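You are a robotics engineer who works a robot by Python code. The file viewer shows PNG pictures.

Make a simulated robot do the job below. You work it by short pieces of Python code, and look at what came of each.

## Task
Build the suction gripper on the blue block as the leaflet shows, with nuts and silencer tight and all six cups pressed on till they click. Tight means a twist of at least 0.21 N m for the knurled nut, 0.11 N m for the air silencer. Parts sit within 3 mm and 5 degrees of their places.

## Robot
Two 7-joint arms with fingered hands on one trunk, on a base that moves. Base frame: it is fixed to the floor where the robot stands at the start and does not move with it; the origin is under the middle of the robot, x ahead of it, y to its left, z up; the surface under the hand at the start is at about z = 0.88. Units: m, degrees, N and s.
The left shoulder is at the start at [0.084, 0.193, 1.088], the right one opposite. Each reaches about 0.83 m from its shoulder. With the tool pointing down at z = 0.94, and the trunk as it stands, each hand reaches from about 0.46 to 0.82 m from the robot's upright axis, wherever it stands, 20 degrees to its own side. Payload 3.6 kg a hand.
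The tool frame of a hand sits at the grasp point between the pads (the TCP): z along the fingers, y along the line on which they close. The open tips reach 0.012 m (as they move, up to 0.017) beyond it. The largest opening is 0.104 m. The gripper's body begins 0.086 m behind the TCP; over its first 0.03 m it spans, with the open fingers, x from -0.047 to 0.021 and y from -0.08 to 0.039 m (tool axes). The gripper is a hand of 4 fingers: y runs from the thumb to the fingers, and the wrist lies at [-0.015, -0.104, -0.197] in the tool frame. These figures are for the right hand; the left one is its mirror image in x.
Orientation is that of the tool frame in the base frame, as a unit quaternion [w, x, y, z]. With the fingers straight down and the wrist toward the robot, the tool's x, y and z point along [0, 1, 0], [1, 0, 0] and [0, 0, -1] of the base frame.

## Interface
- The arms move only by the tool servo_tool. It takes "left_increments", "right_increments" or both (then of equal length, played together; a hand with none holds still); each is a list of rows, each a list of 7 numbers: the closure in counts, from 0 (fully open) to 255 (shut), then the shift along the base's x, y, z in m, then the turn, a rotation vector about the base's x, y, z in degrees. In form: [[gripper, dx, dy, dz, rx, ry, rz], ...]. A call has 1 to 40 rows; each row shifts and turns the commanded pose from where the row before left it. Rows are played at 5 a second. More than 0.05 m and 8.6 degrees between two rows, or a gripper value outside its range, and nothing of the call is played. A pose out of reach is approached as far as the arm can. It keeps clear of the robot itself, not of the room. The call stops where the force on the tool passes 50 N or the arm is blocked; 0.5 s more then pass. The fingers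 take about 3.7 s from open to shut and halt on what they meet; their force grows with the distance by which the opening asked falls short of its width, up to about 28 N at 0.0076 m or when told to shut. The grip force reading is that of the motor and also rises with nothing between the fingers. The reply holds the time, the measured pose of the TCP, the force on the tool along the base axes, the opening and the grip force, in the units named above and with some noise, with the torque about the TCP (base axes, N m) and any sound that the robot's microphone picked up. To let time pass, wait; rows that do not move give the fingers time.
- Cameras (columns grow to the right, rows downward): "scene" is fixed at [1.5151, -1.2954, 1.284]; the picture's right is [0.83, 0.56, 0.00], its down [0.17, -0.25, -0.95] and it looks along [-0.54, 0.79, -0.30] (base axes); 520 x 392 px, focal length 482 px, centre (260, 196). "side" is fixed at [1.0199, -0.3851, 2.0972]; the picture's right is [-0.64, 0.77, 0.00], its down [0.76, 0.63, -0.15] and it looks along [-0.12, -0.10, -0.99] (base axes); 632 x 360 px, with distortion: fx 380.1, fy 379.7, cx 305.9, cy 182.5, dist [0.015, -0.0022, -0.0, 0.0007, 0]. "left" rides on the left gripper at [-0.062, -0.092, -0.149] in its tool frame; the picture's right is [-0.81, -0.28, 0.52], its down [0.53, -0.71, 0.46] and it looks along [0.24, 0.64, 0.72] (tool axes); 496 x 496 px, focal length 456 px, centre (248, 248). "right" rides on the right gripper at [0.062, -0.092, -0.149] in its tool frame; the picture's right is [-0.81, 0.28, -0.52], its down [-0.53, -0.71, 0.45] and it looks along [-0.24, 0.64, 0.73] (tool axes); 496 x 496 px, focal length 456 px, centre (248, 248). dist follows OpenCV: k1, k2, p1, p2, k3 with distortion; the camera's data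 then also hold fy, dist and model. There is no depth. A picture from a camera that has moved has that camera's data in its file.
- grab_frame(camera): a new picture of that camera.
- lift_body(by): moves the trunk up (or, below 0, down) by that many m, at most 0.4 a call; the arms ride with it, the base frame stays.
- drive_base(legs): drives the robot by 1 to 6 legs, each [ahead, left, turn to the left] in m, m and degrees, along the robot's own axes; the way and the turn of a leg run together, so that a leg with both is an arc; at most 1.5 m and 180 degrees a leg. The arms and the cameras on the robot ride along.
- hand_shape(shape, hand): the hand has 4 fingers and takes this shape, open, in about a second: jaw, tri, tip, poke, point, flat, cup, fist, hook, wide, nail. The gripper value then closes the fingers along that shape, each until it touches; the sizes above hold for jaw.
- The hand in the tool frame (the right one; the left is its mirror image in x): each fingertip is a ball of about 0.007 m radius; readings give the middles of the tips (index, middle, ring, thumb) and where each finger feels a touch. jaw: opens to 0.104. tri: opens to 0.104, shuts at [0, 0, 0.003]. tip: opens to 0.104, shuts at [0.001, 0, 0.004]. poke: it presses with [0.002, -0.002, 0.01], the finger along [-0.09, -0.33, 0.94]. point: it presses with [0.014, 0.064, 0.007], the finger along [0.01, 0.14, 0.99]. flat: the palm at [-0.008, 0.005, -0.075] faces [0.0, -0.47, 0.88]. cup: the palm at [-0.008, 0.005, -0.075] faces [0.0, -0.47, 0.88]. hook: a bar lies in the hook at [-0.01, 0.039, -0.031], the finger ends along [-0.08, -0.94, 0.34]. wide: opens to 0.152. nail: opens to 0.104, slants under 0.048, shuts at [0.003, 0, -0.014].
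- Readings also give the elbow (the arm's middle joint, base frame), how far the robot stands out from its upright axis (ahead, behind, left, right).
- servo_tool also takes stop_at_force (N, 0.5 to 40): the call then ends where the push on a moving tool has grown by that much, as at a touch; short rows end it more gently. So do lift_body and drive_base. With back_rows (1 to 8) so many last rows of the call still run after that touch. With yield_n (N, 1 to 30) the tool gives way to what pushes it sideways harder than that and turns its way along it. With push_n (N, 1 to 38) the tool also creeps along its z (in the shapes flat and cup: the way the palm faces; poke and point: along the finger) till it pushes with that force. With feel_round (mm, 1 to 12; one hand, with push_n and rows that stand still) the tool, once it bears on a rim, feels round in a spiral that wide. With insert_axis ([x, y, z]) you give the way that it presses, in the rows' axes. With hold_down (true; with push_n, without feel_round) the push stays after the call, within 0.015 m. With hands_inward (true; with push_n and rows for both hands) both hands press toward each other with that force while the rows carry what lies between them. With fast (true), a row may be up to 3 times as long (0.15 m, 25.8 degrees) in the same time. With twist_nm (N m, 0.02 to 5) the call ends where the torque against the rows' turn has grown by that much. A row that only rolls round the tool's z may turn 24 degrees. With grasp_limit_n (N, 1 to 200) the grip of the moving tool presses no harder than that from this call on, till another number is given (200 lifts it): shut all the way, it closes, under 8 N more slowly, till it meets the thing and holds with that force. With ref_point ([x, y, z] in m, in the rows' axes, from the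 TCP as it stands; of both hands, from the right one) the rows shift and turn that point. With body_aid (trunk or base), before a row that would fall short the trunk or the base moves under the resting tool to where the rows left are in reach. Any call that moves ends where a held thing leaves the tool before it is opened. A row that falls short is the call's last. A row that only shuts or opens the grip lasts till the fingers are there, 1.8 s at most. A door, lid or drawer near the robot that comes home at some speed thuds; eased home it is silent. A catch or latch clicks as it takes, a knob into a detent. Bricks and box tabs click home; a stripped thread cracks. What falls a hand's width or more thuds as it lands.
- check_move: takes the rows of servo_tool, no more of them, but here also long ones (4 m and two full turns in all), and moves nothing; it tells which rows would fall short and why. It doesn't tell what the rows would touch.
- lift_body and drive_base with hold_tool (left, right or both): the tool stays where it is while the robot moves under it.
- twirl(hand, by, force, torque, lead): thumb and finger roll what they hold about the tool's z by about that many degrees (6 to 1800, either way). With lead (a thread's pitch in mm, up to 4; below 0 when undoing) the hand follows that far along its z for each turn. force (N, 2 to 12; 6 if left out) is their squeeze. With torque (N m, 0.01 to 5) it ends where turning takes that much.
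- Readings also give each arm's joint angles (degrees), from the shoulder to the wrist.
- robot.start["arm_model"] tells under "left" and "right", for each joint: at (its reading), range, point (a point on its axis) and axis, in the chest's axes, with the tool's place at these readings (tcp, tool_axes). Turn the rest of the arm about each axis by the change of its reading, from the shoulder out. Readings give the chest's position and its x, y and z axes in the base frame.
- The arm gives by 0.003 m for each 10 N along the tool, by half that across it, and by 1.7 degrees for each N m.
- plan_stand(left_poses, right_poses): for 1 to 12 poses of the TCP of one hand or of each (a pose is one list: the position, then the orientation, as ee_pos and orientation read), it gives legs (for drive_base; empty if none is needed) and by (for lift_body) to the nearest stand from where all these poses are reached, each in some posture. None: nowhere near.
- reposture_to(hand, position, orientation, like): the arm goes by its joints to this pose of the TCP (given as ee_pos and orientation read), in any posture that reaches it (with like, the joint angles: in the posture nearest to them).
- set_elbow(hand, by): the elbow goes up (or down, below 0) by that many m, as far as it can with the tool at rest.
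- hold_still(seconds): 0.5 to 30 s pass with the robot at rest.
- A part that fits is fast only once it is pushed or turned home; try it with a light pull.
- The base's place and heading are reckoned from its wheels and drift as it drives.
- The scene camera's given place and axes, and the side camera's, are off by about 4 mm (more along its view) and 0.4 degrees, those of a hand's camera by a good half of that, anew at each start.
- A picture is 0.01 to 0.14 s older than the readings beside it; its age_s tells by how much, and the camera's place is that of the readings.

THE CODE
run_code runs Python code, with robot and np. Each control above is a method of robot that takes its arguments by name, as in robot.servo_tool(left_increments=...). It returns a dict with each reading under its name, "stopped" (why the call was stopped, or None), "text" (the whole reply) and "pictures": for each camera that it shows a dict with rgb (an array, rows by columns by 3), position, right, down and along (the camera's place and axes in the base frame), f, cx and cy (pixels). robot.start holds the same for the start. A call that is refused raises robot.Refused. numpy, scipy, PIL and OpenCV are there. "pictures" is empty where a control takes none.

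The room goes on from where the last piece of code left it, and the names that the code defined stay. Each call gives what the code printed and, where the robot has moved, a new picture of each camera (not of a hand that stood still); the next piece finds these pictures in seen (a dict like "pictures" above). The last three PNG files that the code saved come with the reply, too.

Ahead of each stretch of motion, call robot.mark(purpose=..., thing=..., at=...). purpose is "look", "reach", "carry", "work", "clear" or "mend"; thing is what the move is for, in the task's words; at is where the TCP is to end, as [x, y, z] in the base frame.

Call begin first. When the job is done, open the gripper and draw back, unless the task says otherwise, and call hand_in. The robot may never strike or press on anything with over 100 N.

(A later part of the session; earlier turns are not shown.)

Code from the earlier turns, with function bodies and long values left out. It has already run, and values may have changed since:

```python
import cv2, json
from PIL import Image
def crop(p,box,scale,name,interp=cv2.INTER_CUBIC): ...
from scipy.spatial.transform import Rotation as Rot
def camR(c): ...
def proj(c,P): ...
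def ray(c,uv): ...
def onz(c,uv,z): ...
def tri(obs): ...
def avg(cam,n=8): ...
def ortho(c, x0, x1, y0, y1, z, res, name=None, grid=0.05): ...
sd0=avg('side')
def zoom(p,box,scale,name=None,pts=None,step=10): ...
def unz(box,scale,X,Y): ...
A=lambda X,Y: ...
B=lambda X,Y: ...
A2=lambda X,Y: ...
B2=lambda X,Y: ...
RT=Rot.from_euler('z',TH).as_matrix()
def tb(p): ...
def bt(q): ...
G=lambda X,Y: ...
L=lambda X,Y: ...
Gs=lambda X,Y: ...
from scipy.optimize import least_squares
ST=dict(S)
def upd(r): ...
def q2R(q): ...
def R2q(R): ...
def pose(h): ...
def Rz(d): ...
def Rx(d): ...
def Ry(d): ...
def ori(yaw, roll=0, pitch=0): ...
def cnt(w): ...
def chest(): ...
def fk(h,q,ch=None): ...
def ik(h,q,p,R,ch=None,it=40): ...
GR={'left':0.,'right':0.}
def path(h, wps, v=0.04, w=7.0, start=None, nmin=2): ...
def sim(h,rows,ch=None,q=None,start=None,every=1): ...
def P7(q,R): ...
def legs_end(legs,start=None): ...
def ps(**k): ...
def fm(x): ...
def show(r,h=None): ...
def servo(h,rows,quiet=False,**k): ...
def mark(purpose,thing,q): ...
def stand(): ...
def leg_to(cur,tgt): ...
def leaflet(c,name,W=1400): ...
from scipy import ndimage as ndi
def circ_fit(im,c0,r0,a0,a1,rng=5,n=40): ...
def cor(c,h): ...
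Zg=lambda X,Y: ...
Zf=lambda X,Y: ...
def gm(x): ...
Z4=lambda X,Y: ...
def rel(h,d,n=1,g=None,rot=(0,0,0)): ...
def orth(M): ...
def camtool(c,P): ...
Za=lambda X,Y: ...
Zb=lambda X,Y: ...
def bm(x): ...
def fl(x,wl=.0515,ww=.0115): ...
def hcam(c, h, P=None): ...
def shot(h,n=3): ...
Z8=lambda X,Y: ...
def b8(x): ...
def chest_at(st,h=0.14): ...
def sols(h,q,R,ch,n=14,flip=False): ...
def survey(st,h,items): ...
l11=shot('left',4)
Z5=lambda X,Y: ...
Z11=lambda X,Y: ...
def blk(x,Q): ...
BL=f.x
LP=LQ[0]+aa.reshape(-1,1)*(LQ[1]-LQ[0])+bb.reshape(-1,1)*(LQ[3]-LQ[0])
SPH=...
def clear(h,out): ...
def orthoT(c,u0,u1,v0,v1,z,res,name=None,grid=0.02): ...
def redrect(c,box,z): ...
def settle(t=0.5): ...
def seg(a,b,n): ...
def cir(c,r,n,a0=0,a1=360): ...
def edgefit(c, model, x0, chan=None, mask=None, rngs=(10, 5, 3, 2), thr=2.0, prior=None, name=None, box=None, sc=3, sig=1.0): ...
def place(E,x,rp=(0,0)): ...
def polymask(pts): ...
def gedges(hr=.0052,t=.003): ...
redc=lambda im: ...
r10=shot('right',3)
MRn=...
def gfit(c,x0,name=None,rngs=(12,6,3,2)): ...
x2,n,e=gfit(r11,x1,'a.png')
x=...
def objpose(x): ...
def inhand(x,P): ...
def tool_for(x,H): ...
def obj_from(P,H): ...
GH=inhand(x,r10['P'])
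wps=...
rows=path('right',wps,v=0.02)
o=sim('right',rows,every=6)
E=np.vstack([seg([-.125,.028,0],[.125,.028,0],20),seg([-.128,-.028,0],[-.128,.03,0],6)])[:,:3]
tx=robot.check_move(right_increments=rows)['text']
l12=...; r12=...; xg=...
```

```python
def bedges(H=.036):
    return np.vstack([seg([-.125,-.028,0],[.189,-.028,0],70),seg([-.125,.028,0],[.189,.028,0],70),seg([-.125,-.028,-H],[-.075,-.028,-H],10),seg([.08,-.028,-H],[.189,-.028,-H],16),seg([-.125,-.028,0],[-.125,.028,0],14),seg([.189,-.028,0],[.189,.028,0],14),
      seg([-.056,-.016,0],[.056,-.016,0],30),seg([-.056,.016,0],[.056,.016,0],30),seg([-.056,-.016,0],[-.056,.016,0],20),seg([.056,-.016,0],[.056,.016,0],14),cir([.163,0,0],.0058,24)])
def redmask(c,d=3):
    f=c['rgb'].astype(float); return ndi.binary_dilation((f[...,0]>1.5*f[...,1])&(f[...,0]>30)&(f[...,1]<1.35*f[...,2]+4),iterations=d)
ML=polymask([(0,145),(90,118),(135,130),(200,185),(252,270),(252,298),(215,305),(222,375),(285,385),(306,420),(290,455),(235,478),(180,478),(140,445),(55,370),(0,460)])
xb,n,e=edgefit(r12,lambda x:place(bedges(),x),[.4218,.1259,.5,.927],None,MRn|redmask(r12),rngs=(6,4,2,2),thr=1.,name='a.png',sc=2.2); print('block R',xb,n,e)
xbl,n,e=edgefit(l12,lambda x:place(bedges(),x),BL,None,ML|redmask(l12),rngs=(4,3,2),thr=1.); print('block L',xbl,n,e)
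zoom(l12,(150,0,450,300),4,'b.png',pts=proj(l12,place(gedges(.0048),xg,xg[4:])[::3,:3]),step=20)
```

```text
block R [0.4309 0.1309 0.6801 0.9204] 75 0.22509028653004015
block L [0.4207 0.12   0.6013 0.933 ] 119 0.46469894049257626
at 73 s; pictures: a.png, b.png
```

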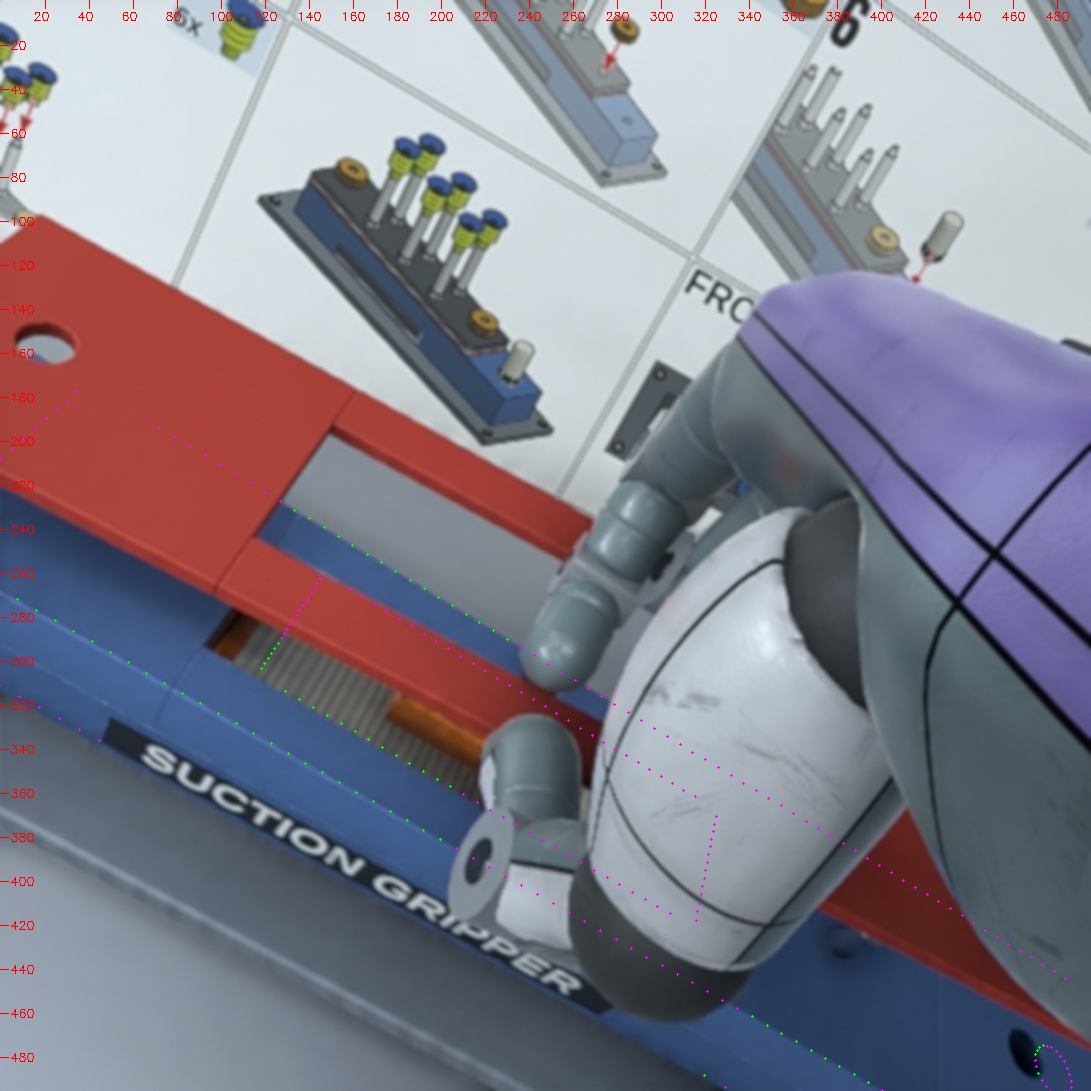

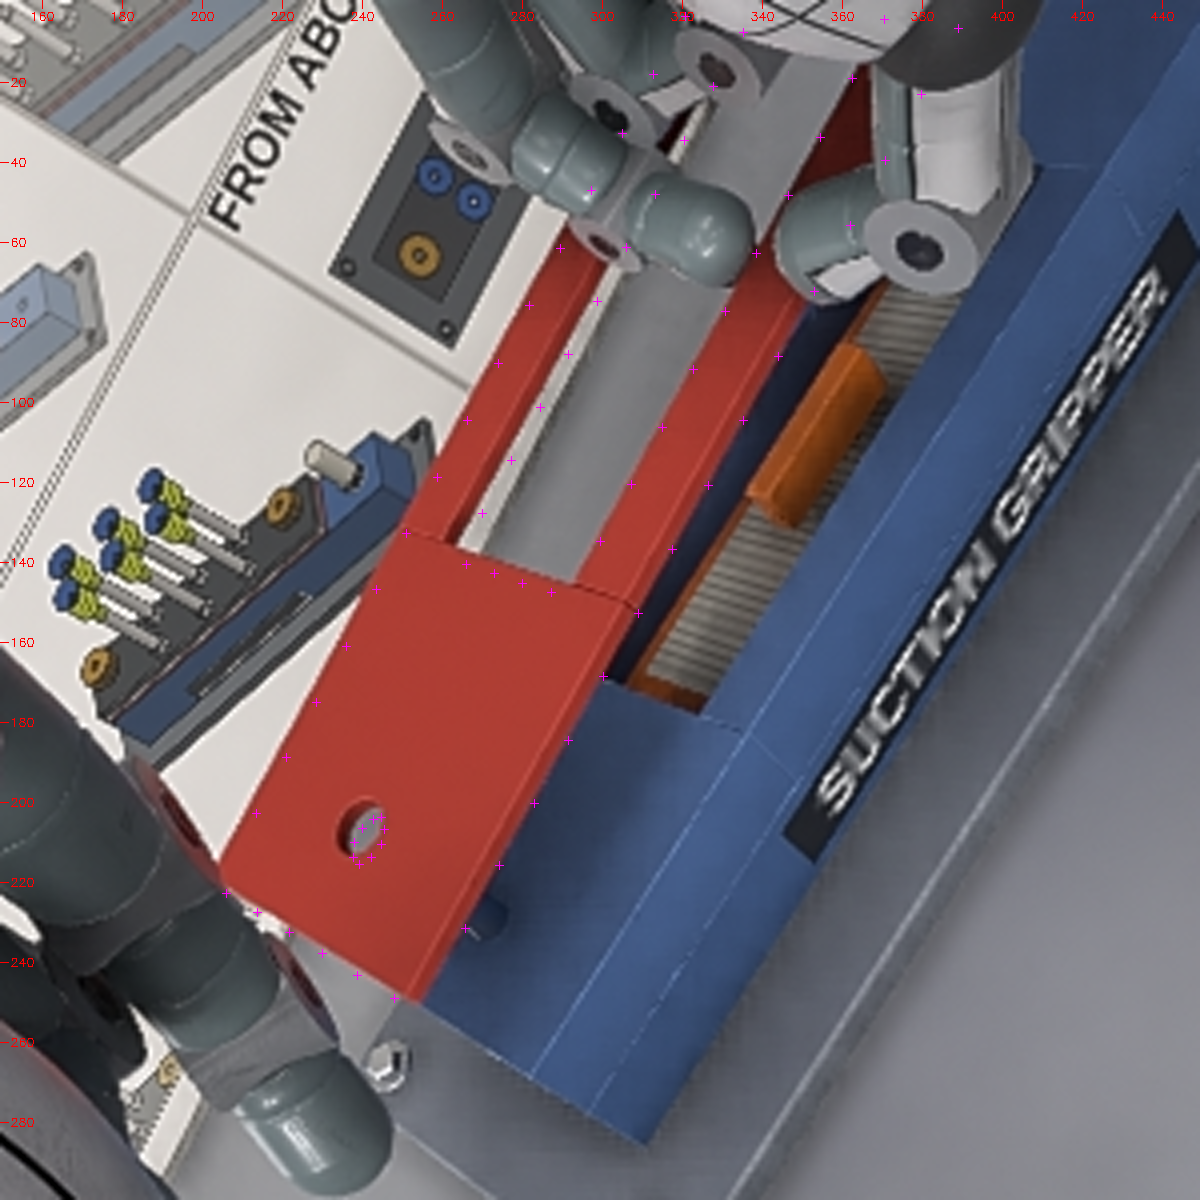

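```python
def mfit(views,x0,rngs=(6,4,2,2),prior=None,sig=1.0,draw=None,sc=2):
    # views: (cam, model, chan, mask, thr, weight)
    x=np.array(x0,float); Gs=[]
    for c,model,chan,mask,thr,w in views:
        im=c['rgb'].astype(np.float32); Gs.append(im if chan is None else chan(im)[...,None])
    for rg in rngs:
        D=[]
        for (c,model,chan,mask,thr,w),G in zip(views,Gs):
            H,W=G.shape[:2]; M=model(x); uv=proj(c,M[:,:3]); t=proj(c,M[:,:3]+1e-4*M[:,3:])-uv; t/=np.linalg.norm(t,axis=1)[:,None]; nr=np.stack([-t[:,1],t[:,0]],1)
            ok=(uv[:,0]>3)&(uv[:,0]<W-4)&(uv[:,1]>3)&(uv[:,1]<H-4)
            if mask is not None: ok&=~mask[np.clip(uv[:,1].round().astype(int),0,H-1),np.clip(uv[:,0].round().astype(int),0,W-1)]
            s=np.arange(-rg-2,rg+2.01,.25); X=uv[:,0:1]+nr[:,0:1]*s; Y=uv[:,1:2]+nr[:,1:2]*s
            pr=np.stack([ndi.map_coordinates(G[...,k],[Y,X],order=1,mode='nearest') for k in range(G.shape[2])],2)
            d=np.linalg.norm(ndi.gaussian_filter1d(pr,sig*3,axis=1,order=1),axis=2)*4; d0=d.copy(); d[:,:8]=0; d[:,-8:]=0
            i=d.argmax(1); ok&=(d.max(1)>thr)&(i>8)&(i<len(s)-9); k=np.arange(len(i)); i=np.clip(i,1,len(s)-2)
            a,b,cc=d0[k,i-1],d0[k,i],d0[k,i+1]; off=np.clip(.5*(a-cc)/np.minimum(a-2*b+cc,-1e-6),-.5,.5)
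            D.append((c,model,ok,uv+nr*(s[i]+.25*off)[:,None],nr,w))
        def res(y):
            e=[w*((proj(c,model(y)[ok,:3])-E[ok])*nr[ok]).sum(1) for c,model,ok,E,nr,w in D]
            return np.concatenate(e+([np.atleast_1d(prior(y))] if prior else []))
        f=least_squares(res,x,loss='soft_l1',f_scale=max(.4,rg/6),x_scale='jac'); x=f.x
    if draw:
        ims=[]
        for (c,model,ok,E,nr,w) in D[:2]:
            H,W=c['rgb'].shape[:2]; z=zoom(c,(0,0,W,H),sc,step=40)
            for (u,v),k in zip(proj(c,model(x)[:,:3]),ok):
                if abs(u)<3000 and abs(v)<3000: cv2.circle(z,(int(round((u+.5)*sc-.5)),int(round((v+.5)*sc-.5))),1,(0,255,0) if k else (255,0,255),-1)
            ims.append(z)
        h=min(i.shape[0] for i in ims); Image.fromarray(np.hstack([i[:h] for i in ims])).save(draw)
    return x,[int(d[2].sum()) for d in D],round(float(np.median(np.abs(f.fun))),3)
BK=np.array([.421,.126,.6,.927,0,0])
def retie(c,x,ref=None):
    # move the camera so that the block fitted at x lies at BK
    p1,R1=objpose(x); p0,R0_=objpose(BK if ref is None else ref); Rr=R0_@R1.T; d=dict(c)
    d['position']=p0+Rr@(c['position']-p1); d['right'],d['down'],d['along']=camR(c)@Rr.T; d['tie']=(Rr,p0-Rr@p1); return d
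def tieblock(c,x0,mask,thr=1.,zs=.004,ts=.25,draw=None,rngs=(4,3,2,1.5),edges=None,chan=None):
    E=bedges() if edges is None else edges
    x,n,e=mfit([(c,lambda x:place(E,x,x[4:]),chan,mask,thr,1)],x0,rngs=rngs,prior=lambda y:np.r_[y[4:]/ts*.6,(y[3]-x0[3])/zs*.6],draw=draw)
    print('  block',x,n,e); return retie(c,x),x
cl,xl=tieblock(l11,np.r_[BL,0,0],ML,draw='b.png')
for nm,uv,q in [('pocket',(204/2.2-.3,647/2.2-.3),[-.056,-.016,0]),('hole',(1025/2.2-.3,1053/2.2-.3),[.163,0,0])]: print(nm,tb(onz(r12,uv,.927))-q)
cr,xr=tieblock(r12,np.array([.4195,.1255,.6,.927,0,0]),MRn|redmask(r12),draw='a.png')
bluec=lambda im:(im[...,2]-im[...,0])
Etop=np.vstack([seg([-.125,-.028,0],[.189,-.028,0],70),seg([-.125,-.028,0],[-.125,.028,0],14),seg([.189,-.028,0],[.189,.028,0],14),seg([-.125,.028,0],[.189,.028,0],70),seg([-.056,-.016,0],[.056,-.016,0],30),seg([-.056,.016,0],[.056,.016,0],30),seg([-.056,-.016,0],[-.056,.016,0],10),seg([.056,-.016,0],[.056,.016,0],10)])
csd,xsd=tieblock(sd0,np.array([.414,.129,0,.9186,0,0]),None,edges=Etop,rngs=(2,1.5,1.5),zs=.002)
```

```text
block [0.4211 0.1246 0.751  0.9297 0.0354 0.1343] [219] 0.11
pocket [0.4198 0.1255 0.927 ]
hole [0.4146 0.1282 0.927 ]
  block [ 0.4199  0.1292  0.7513  0.9226 -0.9567  0.0432] [87] 0.277
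  block [ 0.4146  0.1289  0.0853  0.9216 -0.0372  0.0318] [248] 0.066
at 73 s; pictures: b.png, a.png
```

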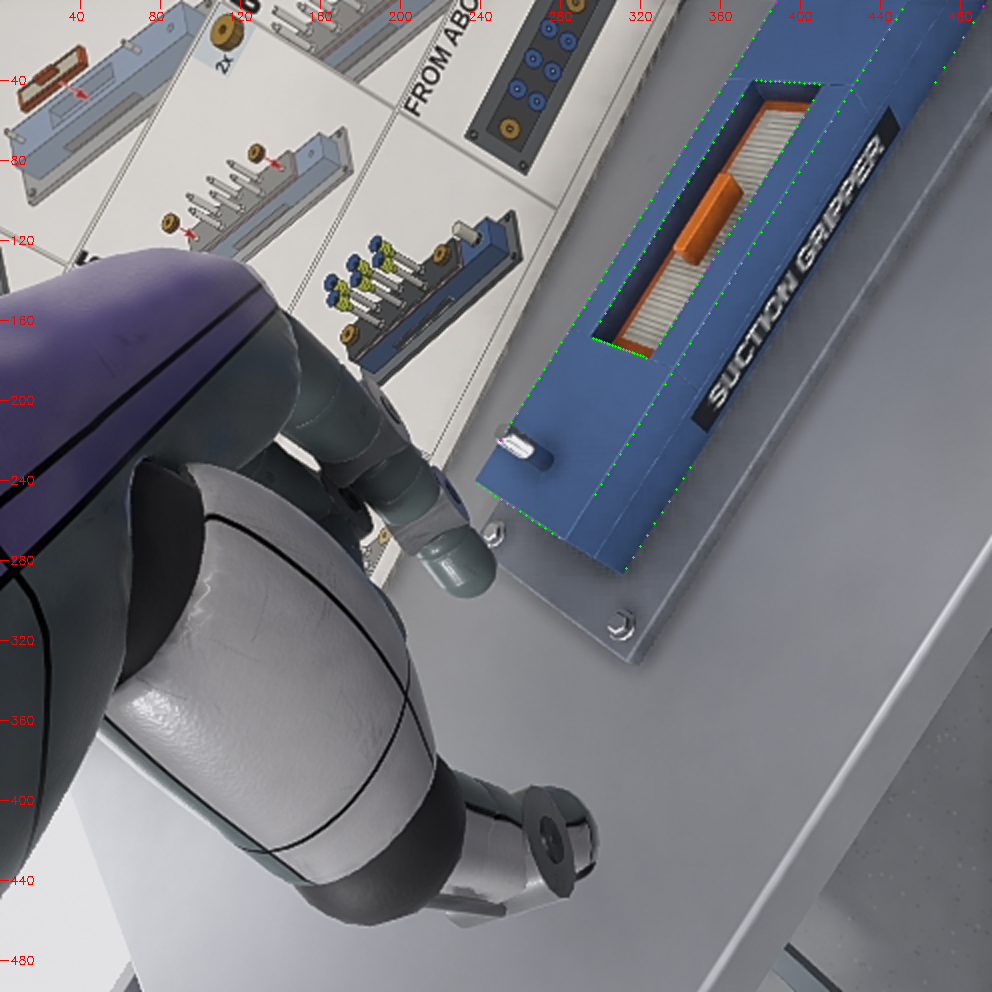

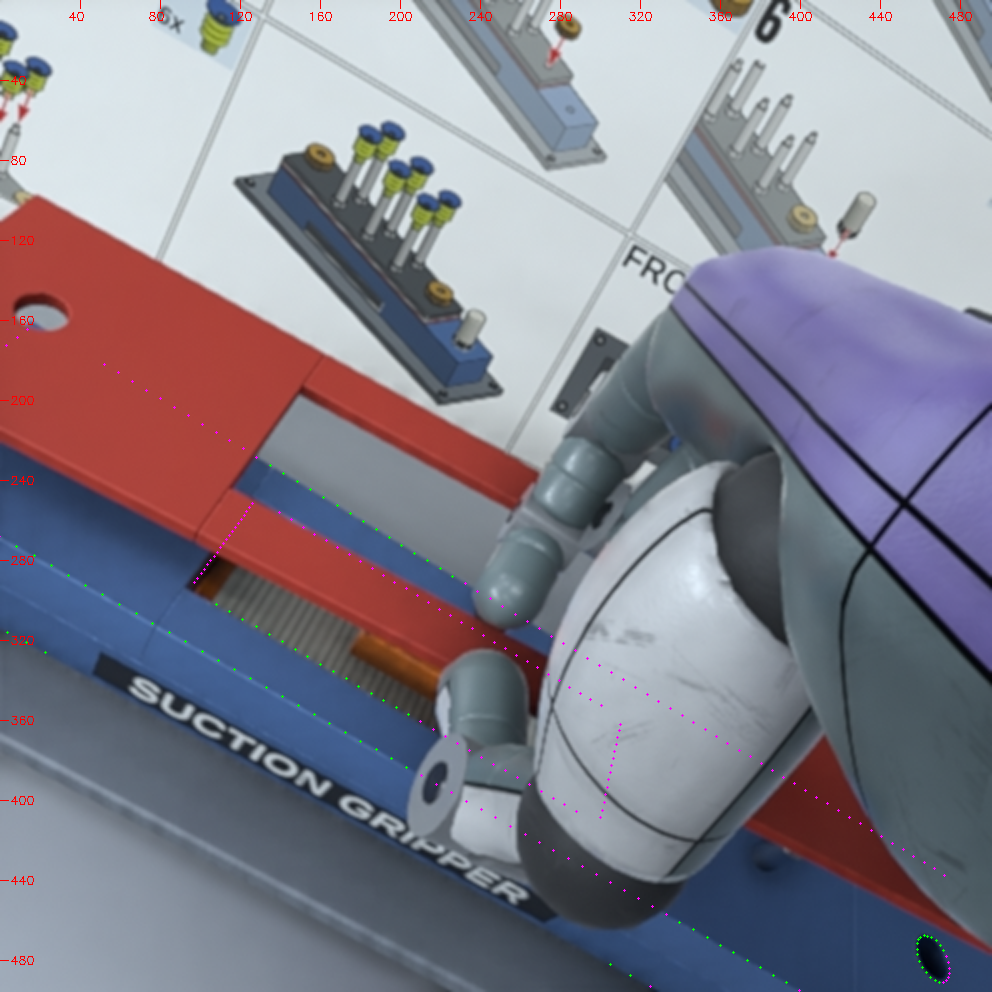

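```python
def withimg(c,p): d=dict(c); d['rgb']=p['rgb']; return d
def quadmask(c,x,d=3,Lh=.125,W=.028,t=.003,window=False):
    H,Wd=c['rgb'].shape[:2]; m=np.zeros((H,Wd),np.uint8); po,Ro=objpose(x)
    Q=np.array([[a*Lh,b*W,z] for a in(-1,1) for b in(-1,1) for z in(0,-t)]); uv=proj(c,Q@Ro.T+po)
    cv2.fillConvexPoly(m,cv2.convexHull(uv.round().astype(np.int32)),1)
    if window: cv2.fillConvexPoly(m,proj(c,np.array([[-.056,-.016,0],[.056,-.016,0],[.056,.016,-t],[-.056,.016,-t]])@Ro.T+po).round().astype(np.int32),0)
    return ndi.binary_dilation(m>0,iterations=d)
def handmask(c,h='right',extra=0.):
    H,Wd=c['rgb'].shape[:2]; m=np.zeros((H,Wd),np.uint8); p,R=pose(h); sx=[1 if h=='right' else -1,1,1]
    pts=fk(h,ST[h+'_joint angles'])[2]
    C=[(p+R@(np.array(cc)*sx),r) for cc,r,n in SPH+[([0,-.033,-.02],.017,''),([0,.033,-.022],.017,'')]]+[(p+R@t,.012) for t in ST[h+'_fingertips']]+[((pts[3]+pts[5])/2,.078),(pts[3],.075),(pts[3]*.75+pts[5]*.25,.06),(pts[3]*.25+pts[5]*.75,.06)]
    for cc,r in C:
        dep=(cc-c['position'])@c['along']
        if dep>r+.03:
            uv=proj(c,cc)[0]
            if np.abs(uv).max()<3000: cv2.circle(m,(int(uv[0]),int(uv[1])),int((r+extra)*c['f']/dep),1,-1)
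    return m>0
cr,xr=tieblock(r12,np.array([.4185,.129,.7,.923,0,0]),MRn|quadmask(r12,xg,window=True),ts=.1)
GE=gedges(.0048); GEs=np.vstack([seg([-.125,.028,0],[.125,.028,0],60),seg([-.125,-.028,0],[.125,-.028,0],60),seg([-.125,-.028,0],[-.125,.028,0],16),seg([.125,-.028,0],[.125,.028,0],16)])
sd4=avg('side',6); cL=withimg(cl,l12); cS=withimg(csd,sd4)
redl=lambda im:(im[...,0]-im[...,1])
VR=(cr,lambda x:place(GE,x,x[4:]),redl,MRn,2,1); VL=(cL,lambda x:place(GE,x,x[4:]),redl,ML|handmask(cL),2,1); VS=(cS,lambda x:place(GEs,x,x[4:]),redl,handmask(cS),4,1)
x0=xg+[.002,-.003,0,.004,0,0]
for nm,V in [('R',[VR]),('L',[VL]),('LS',[VL,VS]),('RS',[VR,VS]),('all',[VR,VL,VS])]:
    x,n,e=mfit(V,x0,rngs=(5,3,2,1.5)); print(nm,x-BK,n,e)
print('stud top',[(proj(cl,blk(BK,[-.105,0,z]))[0].round(1)) for z in(0,.022,.026)])
zoom(cl,(235,200,290,245),14,'a.png',pts=proj(cl,blk(BK,np.vstack([cir([-.105,0,0],.004,12)[:,:3],cir([-.105,0,.024],.004,12)[:,:3]]))))
```

```text
block [ 0.4188  0.1291  0.6921  0.9227 -0.8714 -0.0439] [102] 0.365
R [ 0.0002 -0.005   1.0294  0.0499  3.4238 -3.9571] [130] 0.269
L [ 0.0003 -0.0009  1.4561  0.0474  3.3645 -3.4563] [122] 0.2
LS [ 0.0002 -0.002   1.2546  0.0483  3.1339 -3.6333] [121, 126] 0.123
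RS [-0.0003 -0.0027  1.5353  0.0471  4.5971 -3.2948] [132, 126] 0.225
all [ 0.     -0.0031  1.7017  0.0476  4.546  -3.027 ] [130, 75, 126] 0.312
stud top [array([272.8, 231. ]), array([254.1, 218. ]), array([250.5, 215.5])]
at 73 s; pictures: a.png
```

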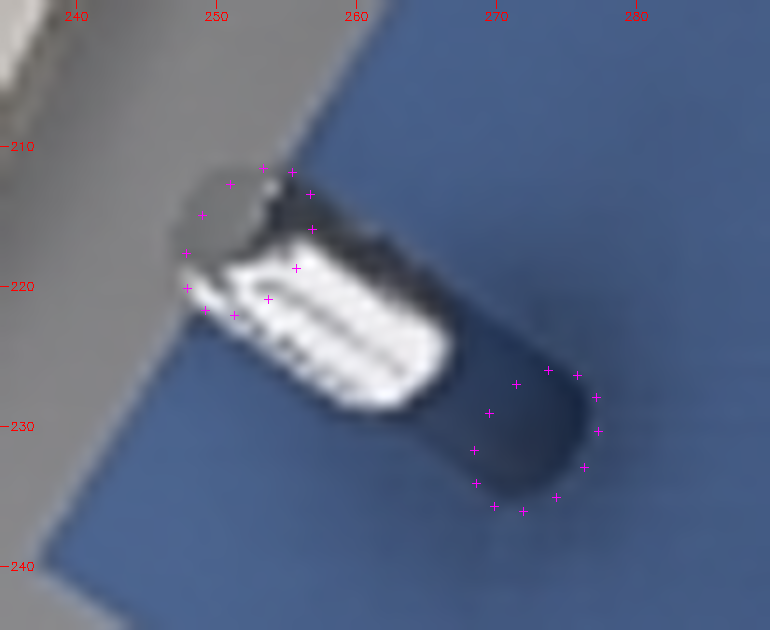

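```python
def move_obj(h,xnow,xt,v=.01,w=3,P=None,via=None):
    P=P or pose(h); H=inhand(xnow,P)
    return path(h,[tool_for(a,H) for a in (via or [])+[xt]],v=v,w=w)
def gmeasure(x0,draw=None):
    cL=withimg(cl,avg('left',3)); cS=withimg(csd,avg('side',6))
    cL2,xx=tieblock(cL,BK,ML|handmask(cL)|quadmask(cL,x0,d=5),zs=.0005,ts=.05,rngs=(2,1.5,1.5))
    VL=(cL,lambda x:place(GE,x,x[4:]),redl,ML|handmask(cL),2,1); VS=(cS,lambda x:place(GEs,x,x[4:]),redl,handmask(cS),4,1)
    xl,n,e=mfit([VL],x0,rngs=(8,5,3,2,1.5)); print('L ',xl-BK,n,e)
    x,n,e=mfit([VL,VS],xl,rngs=(3,2,1.5),draw=draw); print('LS',x-BK,n,e)
    po,Ro=objpose(x); pb,Rb=objpose(BK); print('holes (under side) rel. studs',[(Rb.T@(po+Ro@[s*.105,0,-.003]-pb)-[s*.105,0,0]).round(4) for s in(-1,1)])
    return x,cL,cS
xg=BK+[0,-.0023,1.3,.048,3.3,-3.6]; P0=pose('right')
mark('carry','gasket',bt([.422,.106,.92]))
show(robot.set_elbow(hand='right',by=.07),'right')
xt=BK+[0,0,0,.035,0,-1.]
r=servo('right',move_obj('right',xg,xt,v=.005,w=1.2,P=P0))
xg,cL,cS=gmeasure(xt)
zoom(cL,(190,100,400,300),5,'b.png',step=20)
```

```text
t 73.6 stopped None
right tcp [0.4214 0.1067 0.9617] y [-0.065  0.994  0.088] z [-0.093  0.082 -0.992] F [-0.5  0.6 -0.5] T [-0.02  0.04  0.02] w 0.007 gf 6.4
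  q [97.8, 9.3, -92.6, 114.1, 35.3, -107.4, 115.5] elb [0.713 0.128 1.149] tips [[0.0035, 0.0094, -0.0138], [-0.0093, -0.0022, -0.0582], [-0.0243, -0.0044, -0.0655], [0.003, -0.0143, -0.0151]]
   {'right_touch': [[-0.0003, 0.0039, -0.0079], None, None, [-0.0007, -0.0077, -0.0082]], 'trunk travel left (down, up)': [-0.458, 0.079], 'robot x, y, heading': [0.7326, -0.9382, 83.0], 'stands out': [0.486, 0.26, 0.521, 0.273], 'chest position': [0.7391, -0.9021, 1.2365], 'stops so far': 1}
t 75.1 stopped None
right tcp [0.4209 0.108  0.9517] y [-0.037  0.999  0.027] z [-0.131  0.022 -0.991] F [-0.3 -0.3 -0.3] T [-0.02 -0.01  0.01] w 0.007 gf 5.6
  q [95.5, 11.0, -91.1, 113.4, 35.5, -104.6, 116.2] elb [0.728 0.127 1.138] tips [[0.0035, 0.0094, -0.0138], [-0.0093, -0.0022, -0.0582], [-0.0243, -0.0044, -0.0655], [0.003, -0.0143, -0.0151]]
   {'right_touch': [[-0.0008, 0.0048, -0.0081], None, None, [0.0, -0.0072, -0.0074]], "right joints allow a turn about the tool's z of": [60.0, -90.0], 'trunk travel left (down, up)': [-0.458, 0.079], 'robot x, y, heading': [0.7326, -0.9382, 83.0], 'stands out': [0.488, 0.26, 0.521, 0.28], 'chest position': [0.7391, -0.9021, 1.2365], 'stops so far': 1}
  block [ 0.4217  0.1272  0.459   0.9268 -0.0739 -0.0011] [89] 0.384
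L  [ 0.0008  0.0008 -0.0198  0.0355 -0.3562 -1.7541] [119] 0.138
LS [ 0.0007 -0.0003 -0.2294  0.0365 -0.5574 -1.9218] [119, 126] 0.087
holes (under side) rel. studs [array([0.0008, 0.    , 0.03  ]), array([ 0.0007, -0.0007,  0.037 ])]
at 75 s; pictures: scene, right, side, b.png
```

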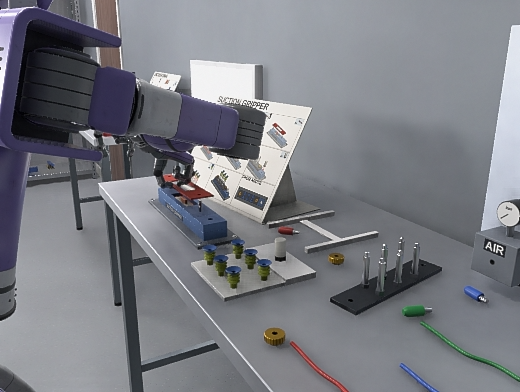

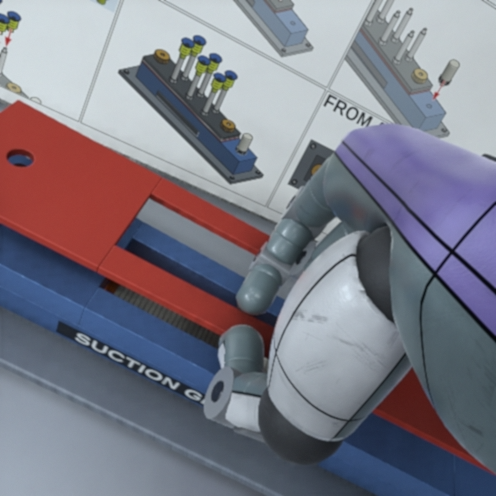

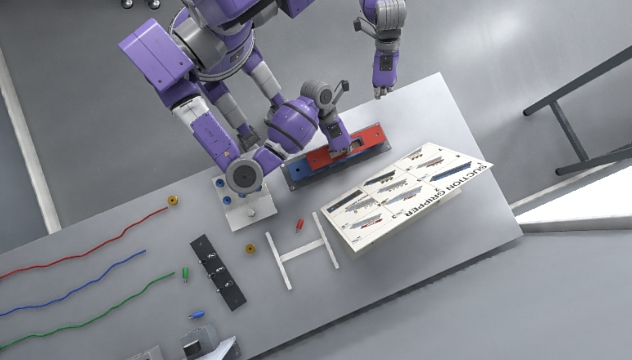

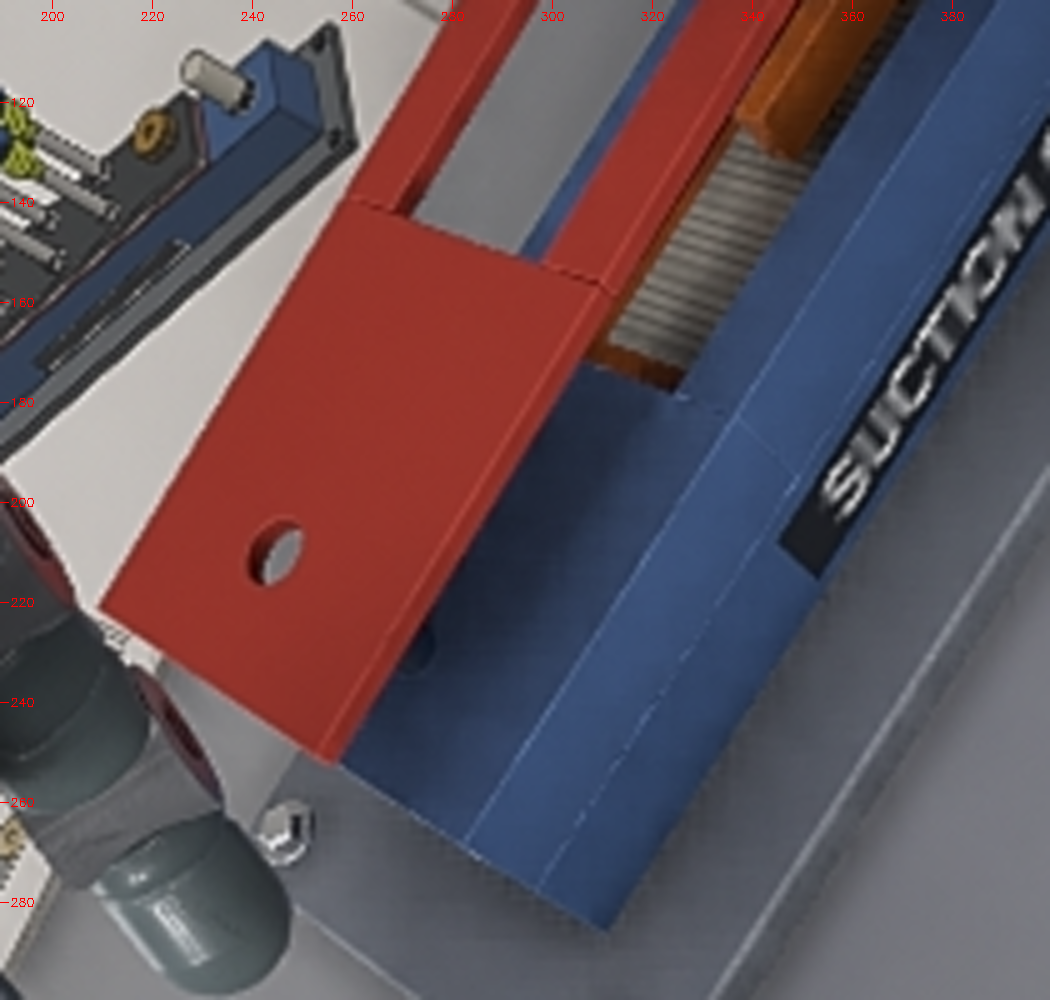

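```python
r=servo('right',rel('right',[-.0006,0,-.002],1,rot=(0,.3,.15))+rel('right',[0,0,-.015],6,rot=(0,.9,0)),stop_at_force=2.5)
xg,cL,cS=gmeasure(BK+[0,0,0,.02,0,-.7])
a=zoom(cL,(190,100,400,300),3,step=20); b=zoom(avg('scene',4),(150,165,235,225),10)
Image.fromarray(np.hstack([a,b])).save('b.png')
```

```text
t 77.0 stopped None
right tcp [0.4235 0.1078 0.9353] y [-0.046  0.999  0.027] z [-0.15   0.02  -0.989] F [0.5 0.5 0.4] T [-0.01 -0.   -0.01] w 0.007 gf 5.7
  q [93.7, 12.0, -92.6, 113.3, 32.6, -102.2, 116.6] elb [0.733 0.127 1.129] tips [[0.0035, 0.0094, -0.0138], [-0.0093, -0.0022, -0.0582], [-0.0243, -0.0044, -0.0655], [0.003, -0.0143, -0.0151]]
   {'right_touch': [[-0.0012, 0.0045, -0.0077], None, None, [0.0001, -0.0072, -0.0082]], "right joints allow a turn about the tool's z of": [60.0, -90.0], 'trunk travel left (down, up)': [-0.458, 0.079], 'robot x, y, heading': [0.7327, -0.9382, 83.0], 'stands out': [0.488, 0.26, 0.521, 0.286], 'chest position': [0.7392, -0.9021, 1.2365], 'stops so far': 1}
  block [ 0.4222  0.1229  0.5182  0.9317 -0.0224  0.0036] [48] 0.196
L  [ 0.0013  0.0001 -0.0008  0.0198  0.093  -1.4209] [124] 0.133
LS [ 0.0013  0.0002  0.1384  0.0197  0.0519 -1.2818] [124, 129] 0.105
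holes (under side) rel. studs [array([ 0.0014, -0.0001,  0.0144]), array([0.0013, 0.0004, 0.0191])]
at 77 s; pictures: scene, right, side, b.png
```

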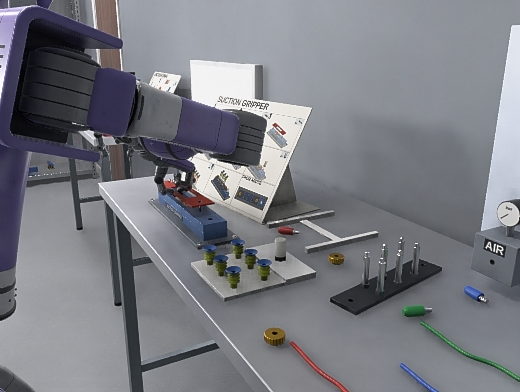

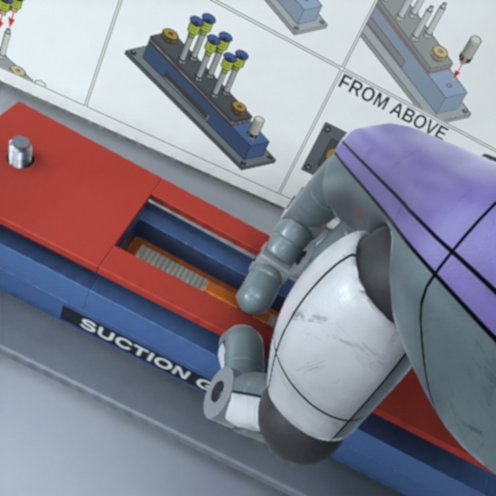

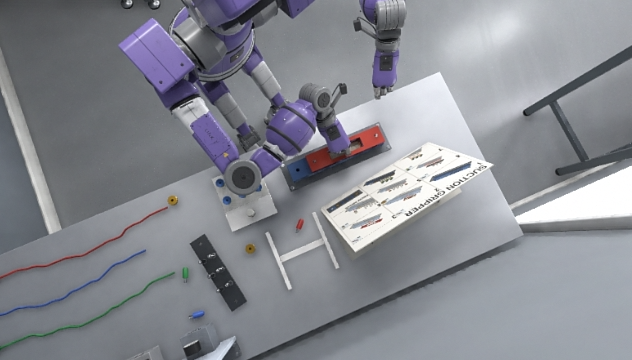

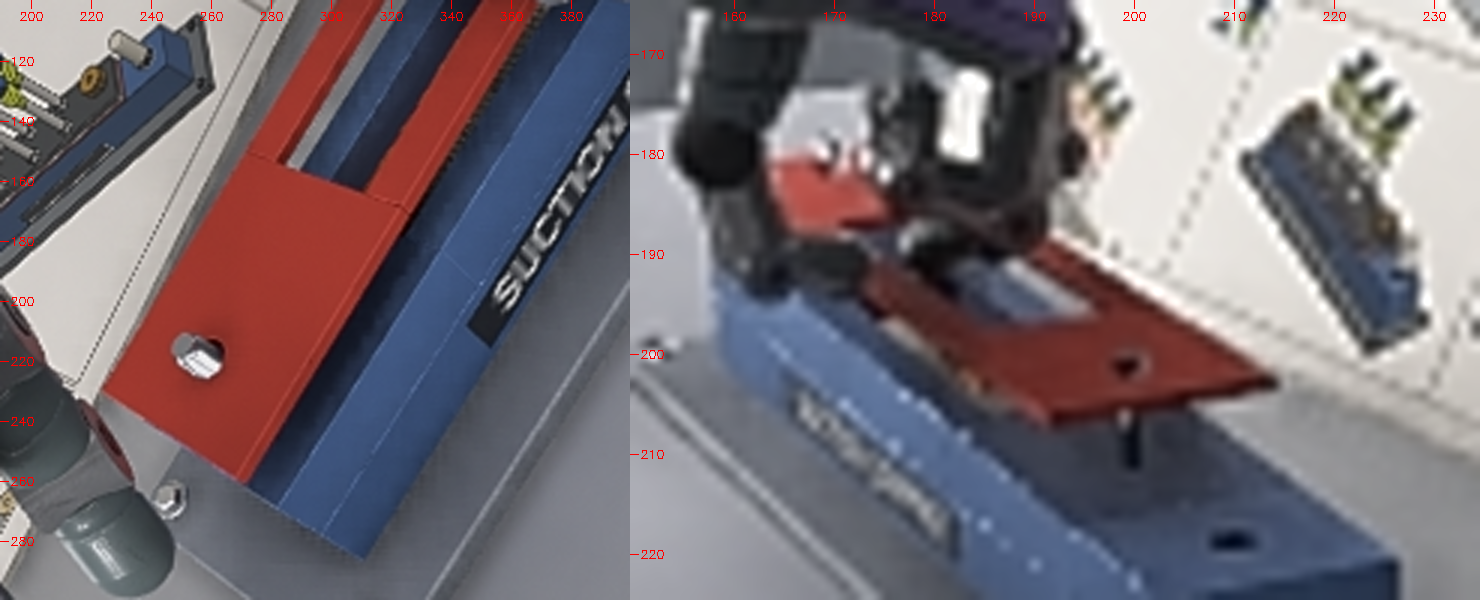

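```python
r=servo('right',rel('right',[-.001,0,-.006],2,rot=(0,.5,0))+rel('right',[-.0006,0,-.012],4),stop_at_force=2)
cL=withimg(cl,avg('left',3))
a=zoom(cL,(220,60,420,280),3,step=20); b=zoom(avg('scene',4),(150,165,235,231),10)
Image.fromarray(np.hstack([a,b])).save('b.png')
```

```text
t 79.0 stopped stopped in row 6 (right hand): the force on the tool changed by as much as was asked; the commanded pose now lies on the row's line, as far along as the tool got
right tcp [0.4214 0.107  0.9196] y [-0.046  0.999  0.028] z [-0.166  0.02  -0.986] F [-0.8 -0.3  0.9] T [ 0.02  0.01 -0.04] w 0.0068 gf 5.8
  q [92.5, 12.2, -94.6, 112.2, 30.4, -99.8, 117.9] elb [0.737 0.123 1.122] tips [[0.0035, 0.0094, -0.0138], [-0.0093, -0.0022, -0.0582], [-0.0243, -0.0044, -0.0655], [0.003, -0.0143, -0.0151]]
   {'right_touch': [[-0.0006, 0.0036, -0.0083], None, None, [0.0006, -0.0086, -0.008]], "right joints allow a turn about the tool's z of": [70.0, -230.0], 'trunk travel left (down, up)': [-0.457, 0.079], 'robot x, y, heading': [0.7327, -0.9382, 83.0], 'stands out': [0.489, 0.26, 0.521, 0.287], 'chest position': [0.7391, -0.9022, 1.2367], 'stops so far': 1, 'stopped in row 6 (right hand)': "the force on the tool changed by as much as was asked; the commanded pose now lies on the row's line, as far along as the tool got"}
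at 79 s; pictures: scene, right, side, b.png
```

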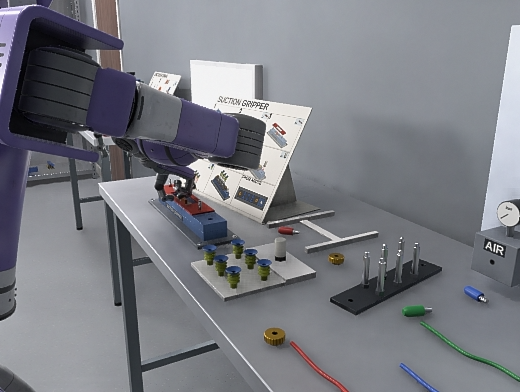

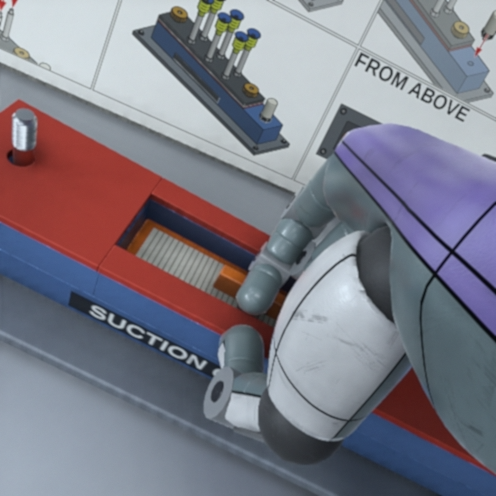

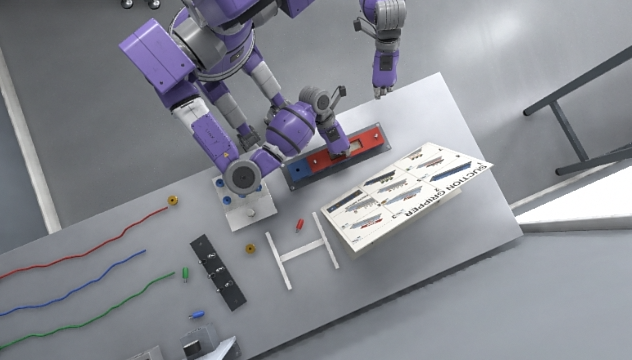

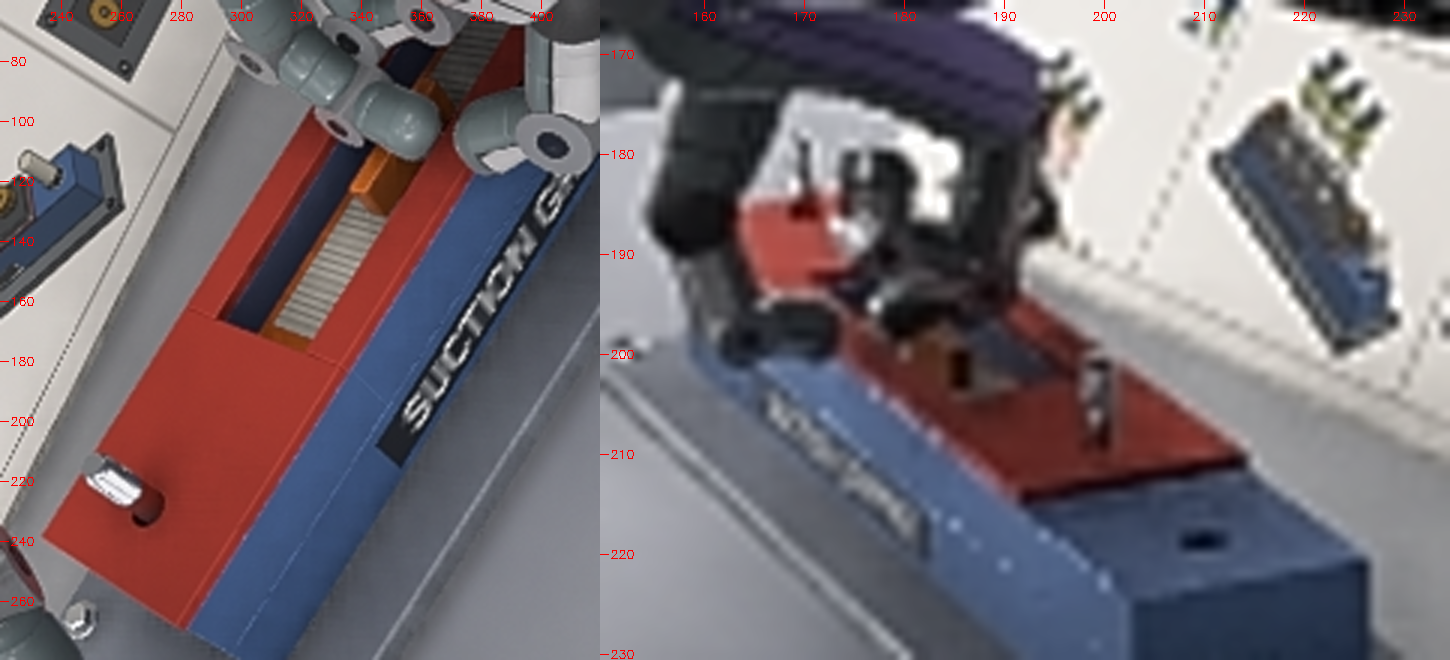

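```python
pc=[tb(onz(csd,B2(*a),.887)) for a in [(328,565),(238,621),(493,1028),(582,967)]]; pc=np.array(pc); print(pc)
d=(pc[2]+pc[3]-pc[0]-pc[1]); PX=np.array([*pc.mean(0)[:2],np.degrees(np.arctan2(d[1],d[0]))-180,.887,0,0]); print(PX)
p,R=pose('right'); Rp=ori(PX[2]+90); hov=bt([PX[0]-.005,PX[1],.995])
mark('clear','gasket',p+[0,0,.05])
g=cnt(.019)
r=servo('right',rel('right',[0,0,0],1,g=g)+rel('right',[0,0,.003],1,g=g)+rel('right',[0,0,.012],1,g=g),quiet=True); print(r['stopped'],r.get('right_touch'))
mark('reach','stem plate',bt([PX[0],PX[1],.935]))
rows=path('right',[(p+RT@[.02,.012,.06],R),(bt([.62,.215,1.0]),ori(75)),(bt([.82,.29,1.0]),ori(35)),(hov,Rp)],v=0.042)
o=sim('right',rows,every=4); print(clear('right',o)); tx=robot.check_move(right_increments=rows)['text']; print(tx)
if tx.startswith('every row') and not r['stopped']:
    r=servo('right',rows)
    show(robot.hand_shape(shape='tri',hand='right'),'right'); GR['right']=0.
```

```text
[[0.9334 0.1972 0.887 ]
 [0.9872 0.2062 0.887 ]
 [0.9377 0.4504 0.887 ]
 [0.8848 0.44   0.887 ]]
[  0.9358   0.3235 -78.6073   0.887    0.       0.    ]
None None
0 tcp [0.427 0.111 0.951] elb [0.739 0.13  1.136] wr [0.479 0.003 1.14 ] [  95.   13.  -91.  115.   34. -103.  117.] 0.0
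4 tcp [0.542 0.175 0.997] elb [0.834 0.143 1.17 ] wr [0.555 0.067 1.192] [ 100.   31.  -84.  123.   45. -109.  112.] 0.0
8 tcp [0.691 0.245 1.   ] elb [0.941 0.113 1.186] wr [0.654 0.146 1.197] [ 100.   52.  -81.  122.   49. -109.  111.] 0.0
12 tcp [0.828 0.293 1.   ] elb [0.999 0.076 1.196] wr [0.749 0.223 1.197] [  98.   64.  -79.  111.   51. -109.  116.] 0.0
16 tcp [0.931 0.323 0.995] elb [1.014 0.063 1.2  ] wr [0.831 0.288 1.192] [  98.   68.  -78.   94.   53. -109.  118.] 0.0
(np.float64(0.099), 5, 'knuck')
every row is in reach
right fingertips at the last pose, as now bent (base frame): [[1.287, -0.535, 1.007], [1.263, -0.54, 1.042], [1.256, -0.555, 1.05], [1.253, -0.525, 1.01]]
t 84.6 stopped None
right tcp [0.9295 0.3257 0.9941] y [ 0.981  0.195 -0.004] z [-0.004 -0.003 -1.   ] F [0.3 0.3 0.4] T [0. 0. 0.] w 0.0189 gf 0.1
  q [104.5, 68.0, -86.7, 92.8, 55.5, -106.1, 119.7] elb [1.009 0.061 1.212] tips [[0.0026, 0.0166, -0.0127], [-0.0097, -0.0049, -0.0478], [-0.0252, -0.0072, -0.0544], [0.0032, -0.0176, -0.0156]]
   {"right joints allow a turn about the tool's z of": [90.0, -200.0], 'trunk travel left (down, up)': [-0.457, 0.079], 'robot x, y, heading': [0.7326, -0.9382, 83.0], 'stands out': [0.565, 0.26, 0.521, 0.542], 'chest position': [0.7391, -0.9022, 1.2367], 'stops so far': 1}
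t 85.5 stopped None
right tcp [0.9298 0.3257 0.994 ] y [ 0.981  0.196 -0.001] z [-0.001 -0.002 -1.   ] F [0.1 0.  0.6] T [-0.01 -0.03 -0.03] w 0.099 gf 0.1
  q [104.5, 68.0, -86.7, 92.8, 55.4, -106.1, 119.6] elb [1.009 0.061 1.212] tips [[0.0074, 0.0581, 0.0025], [-0.0096, 0.0533, 0.0045], [-0.0252, -0.0072, -0.0544], [0.0016, -0.058, 0.0013]]
   {'trunk travel left (down, up)': [-0.457, 0.079], 'robot x, y, heading': [0.7327, -0.9382, 83.0], 'stands out': [0.565, 0.26, 0.521, 0.556], 'chest position': [0.7391, -0.9022, 1.2367], 'stops so far': 1}
at 85 s; pictures: scene, right, side
```

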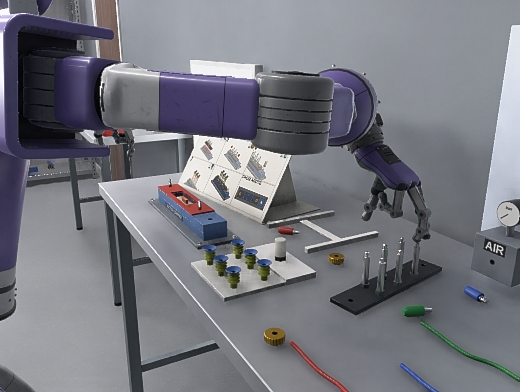

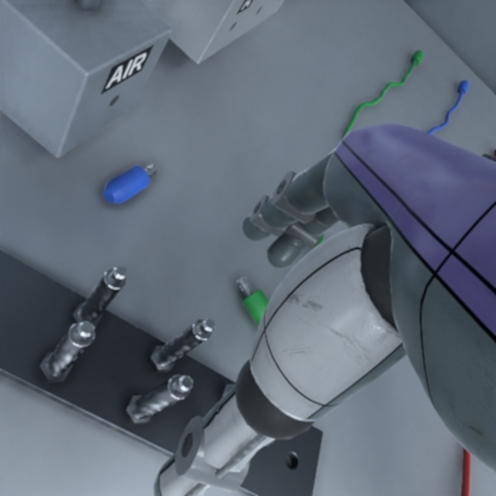

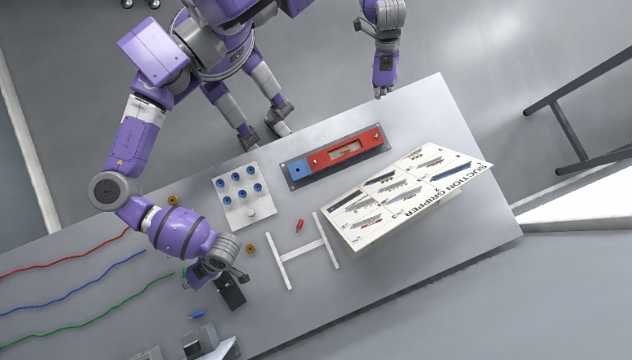

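```python
r13=shot('right',5); lG=withimg(cl,avg('left',3))
def stems(x,h=.065,a=.05,b=.016):
    po,Ro=objpose(x); return np.array([[i*a,j*b,h] for i in(-1,0,1) for j in(-1,1)])@Ro.T+po
zoom(r13,(0,235,340,496),4,'a.png',pts=list(proj(r13,stems(PX)))+list(proj(r13,stems(PX,0))),step=20)
zoom(lG,(220,0,496,300),3,'b.png',step=20)
```

```text
at 85 s; pictures: a.png, b.png
```

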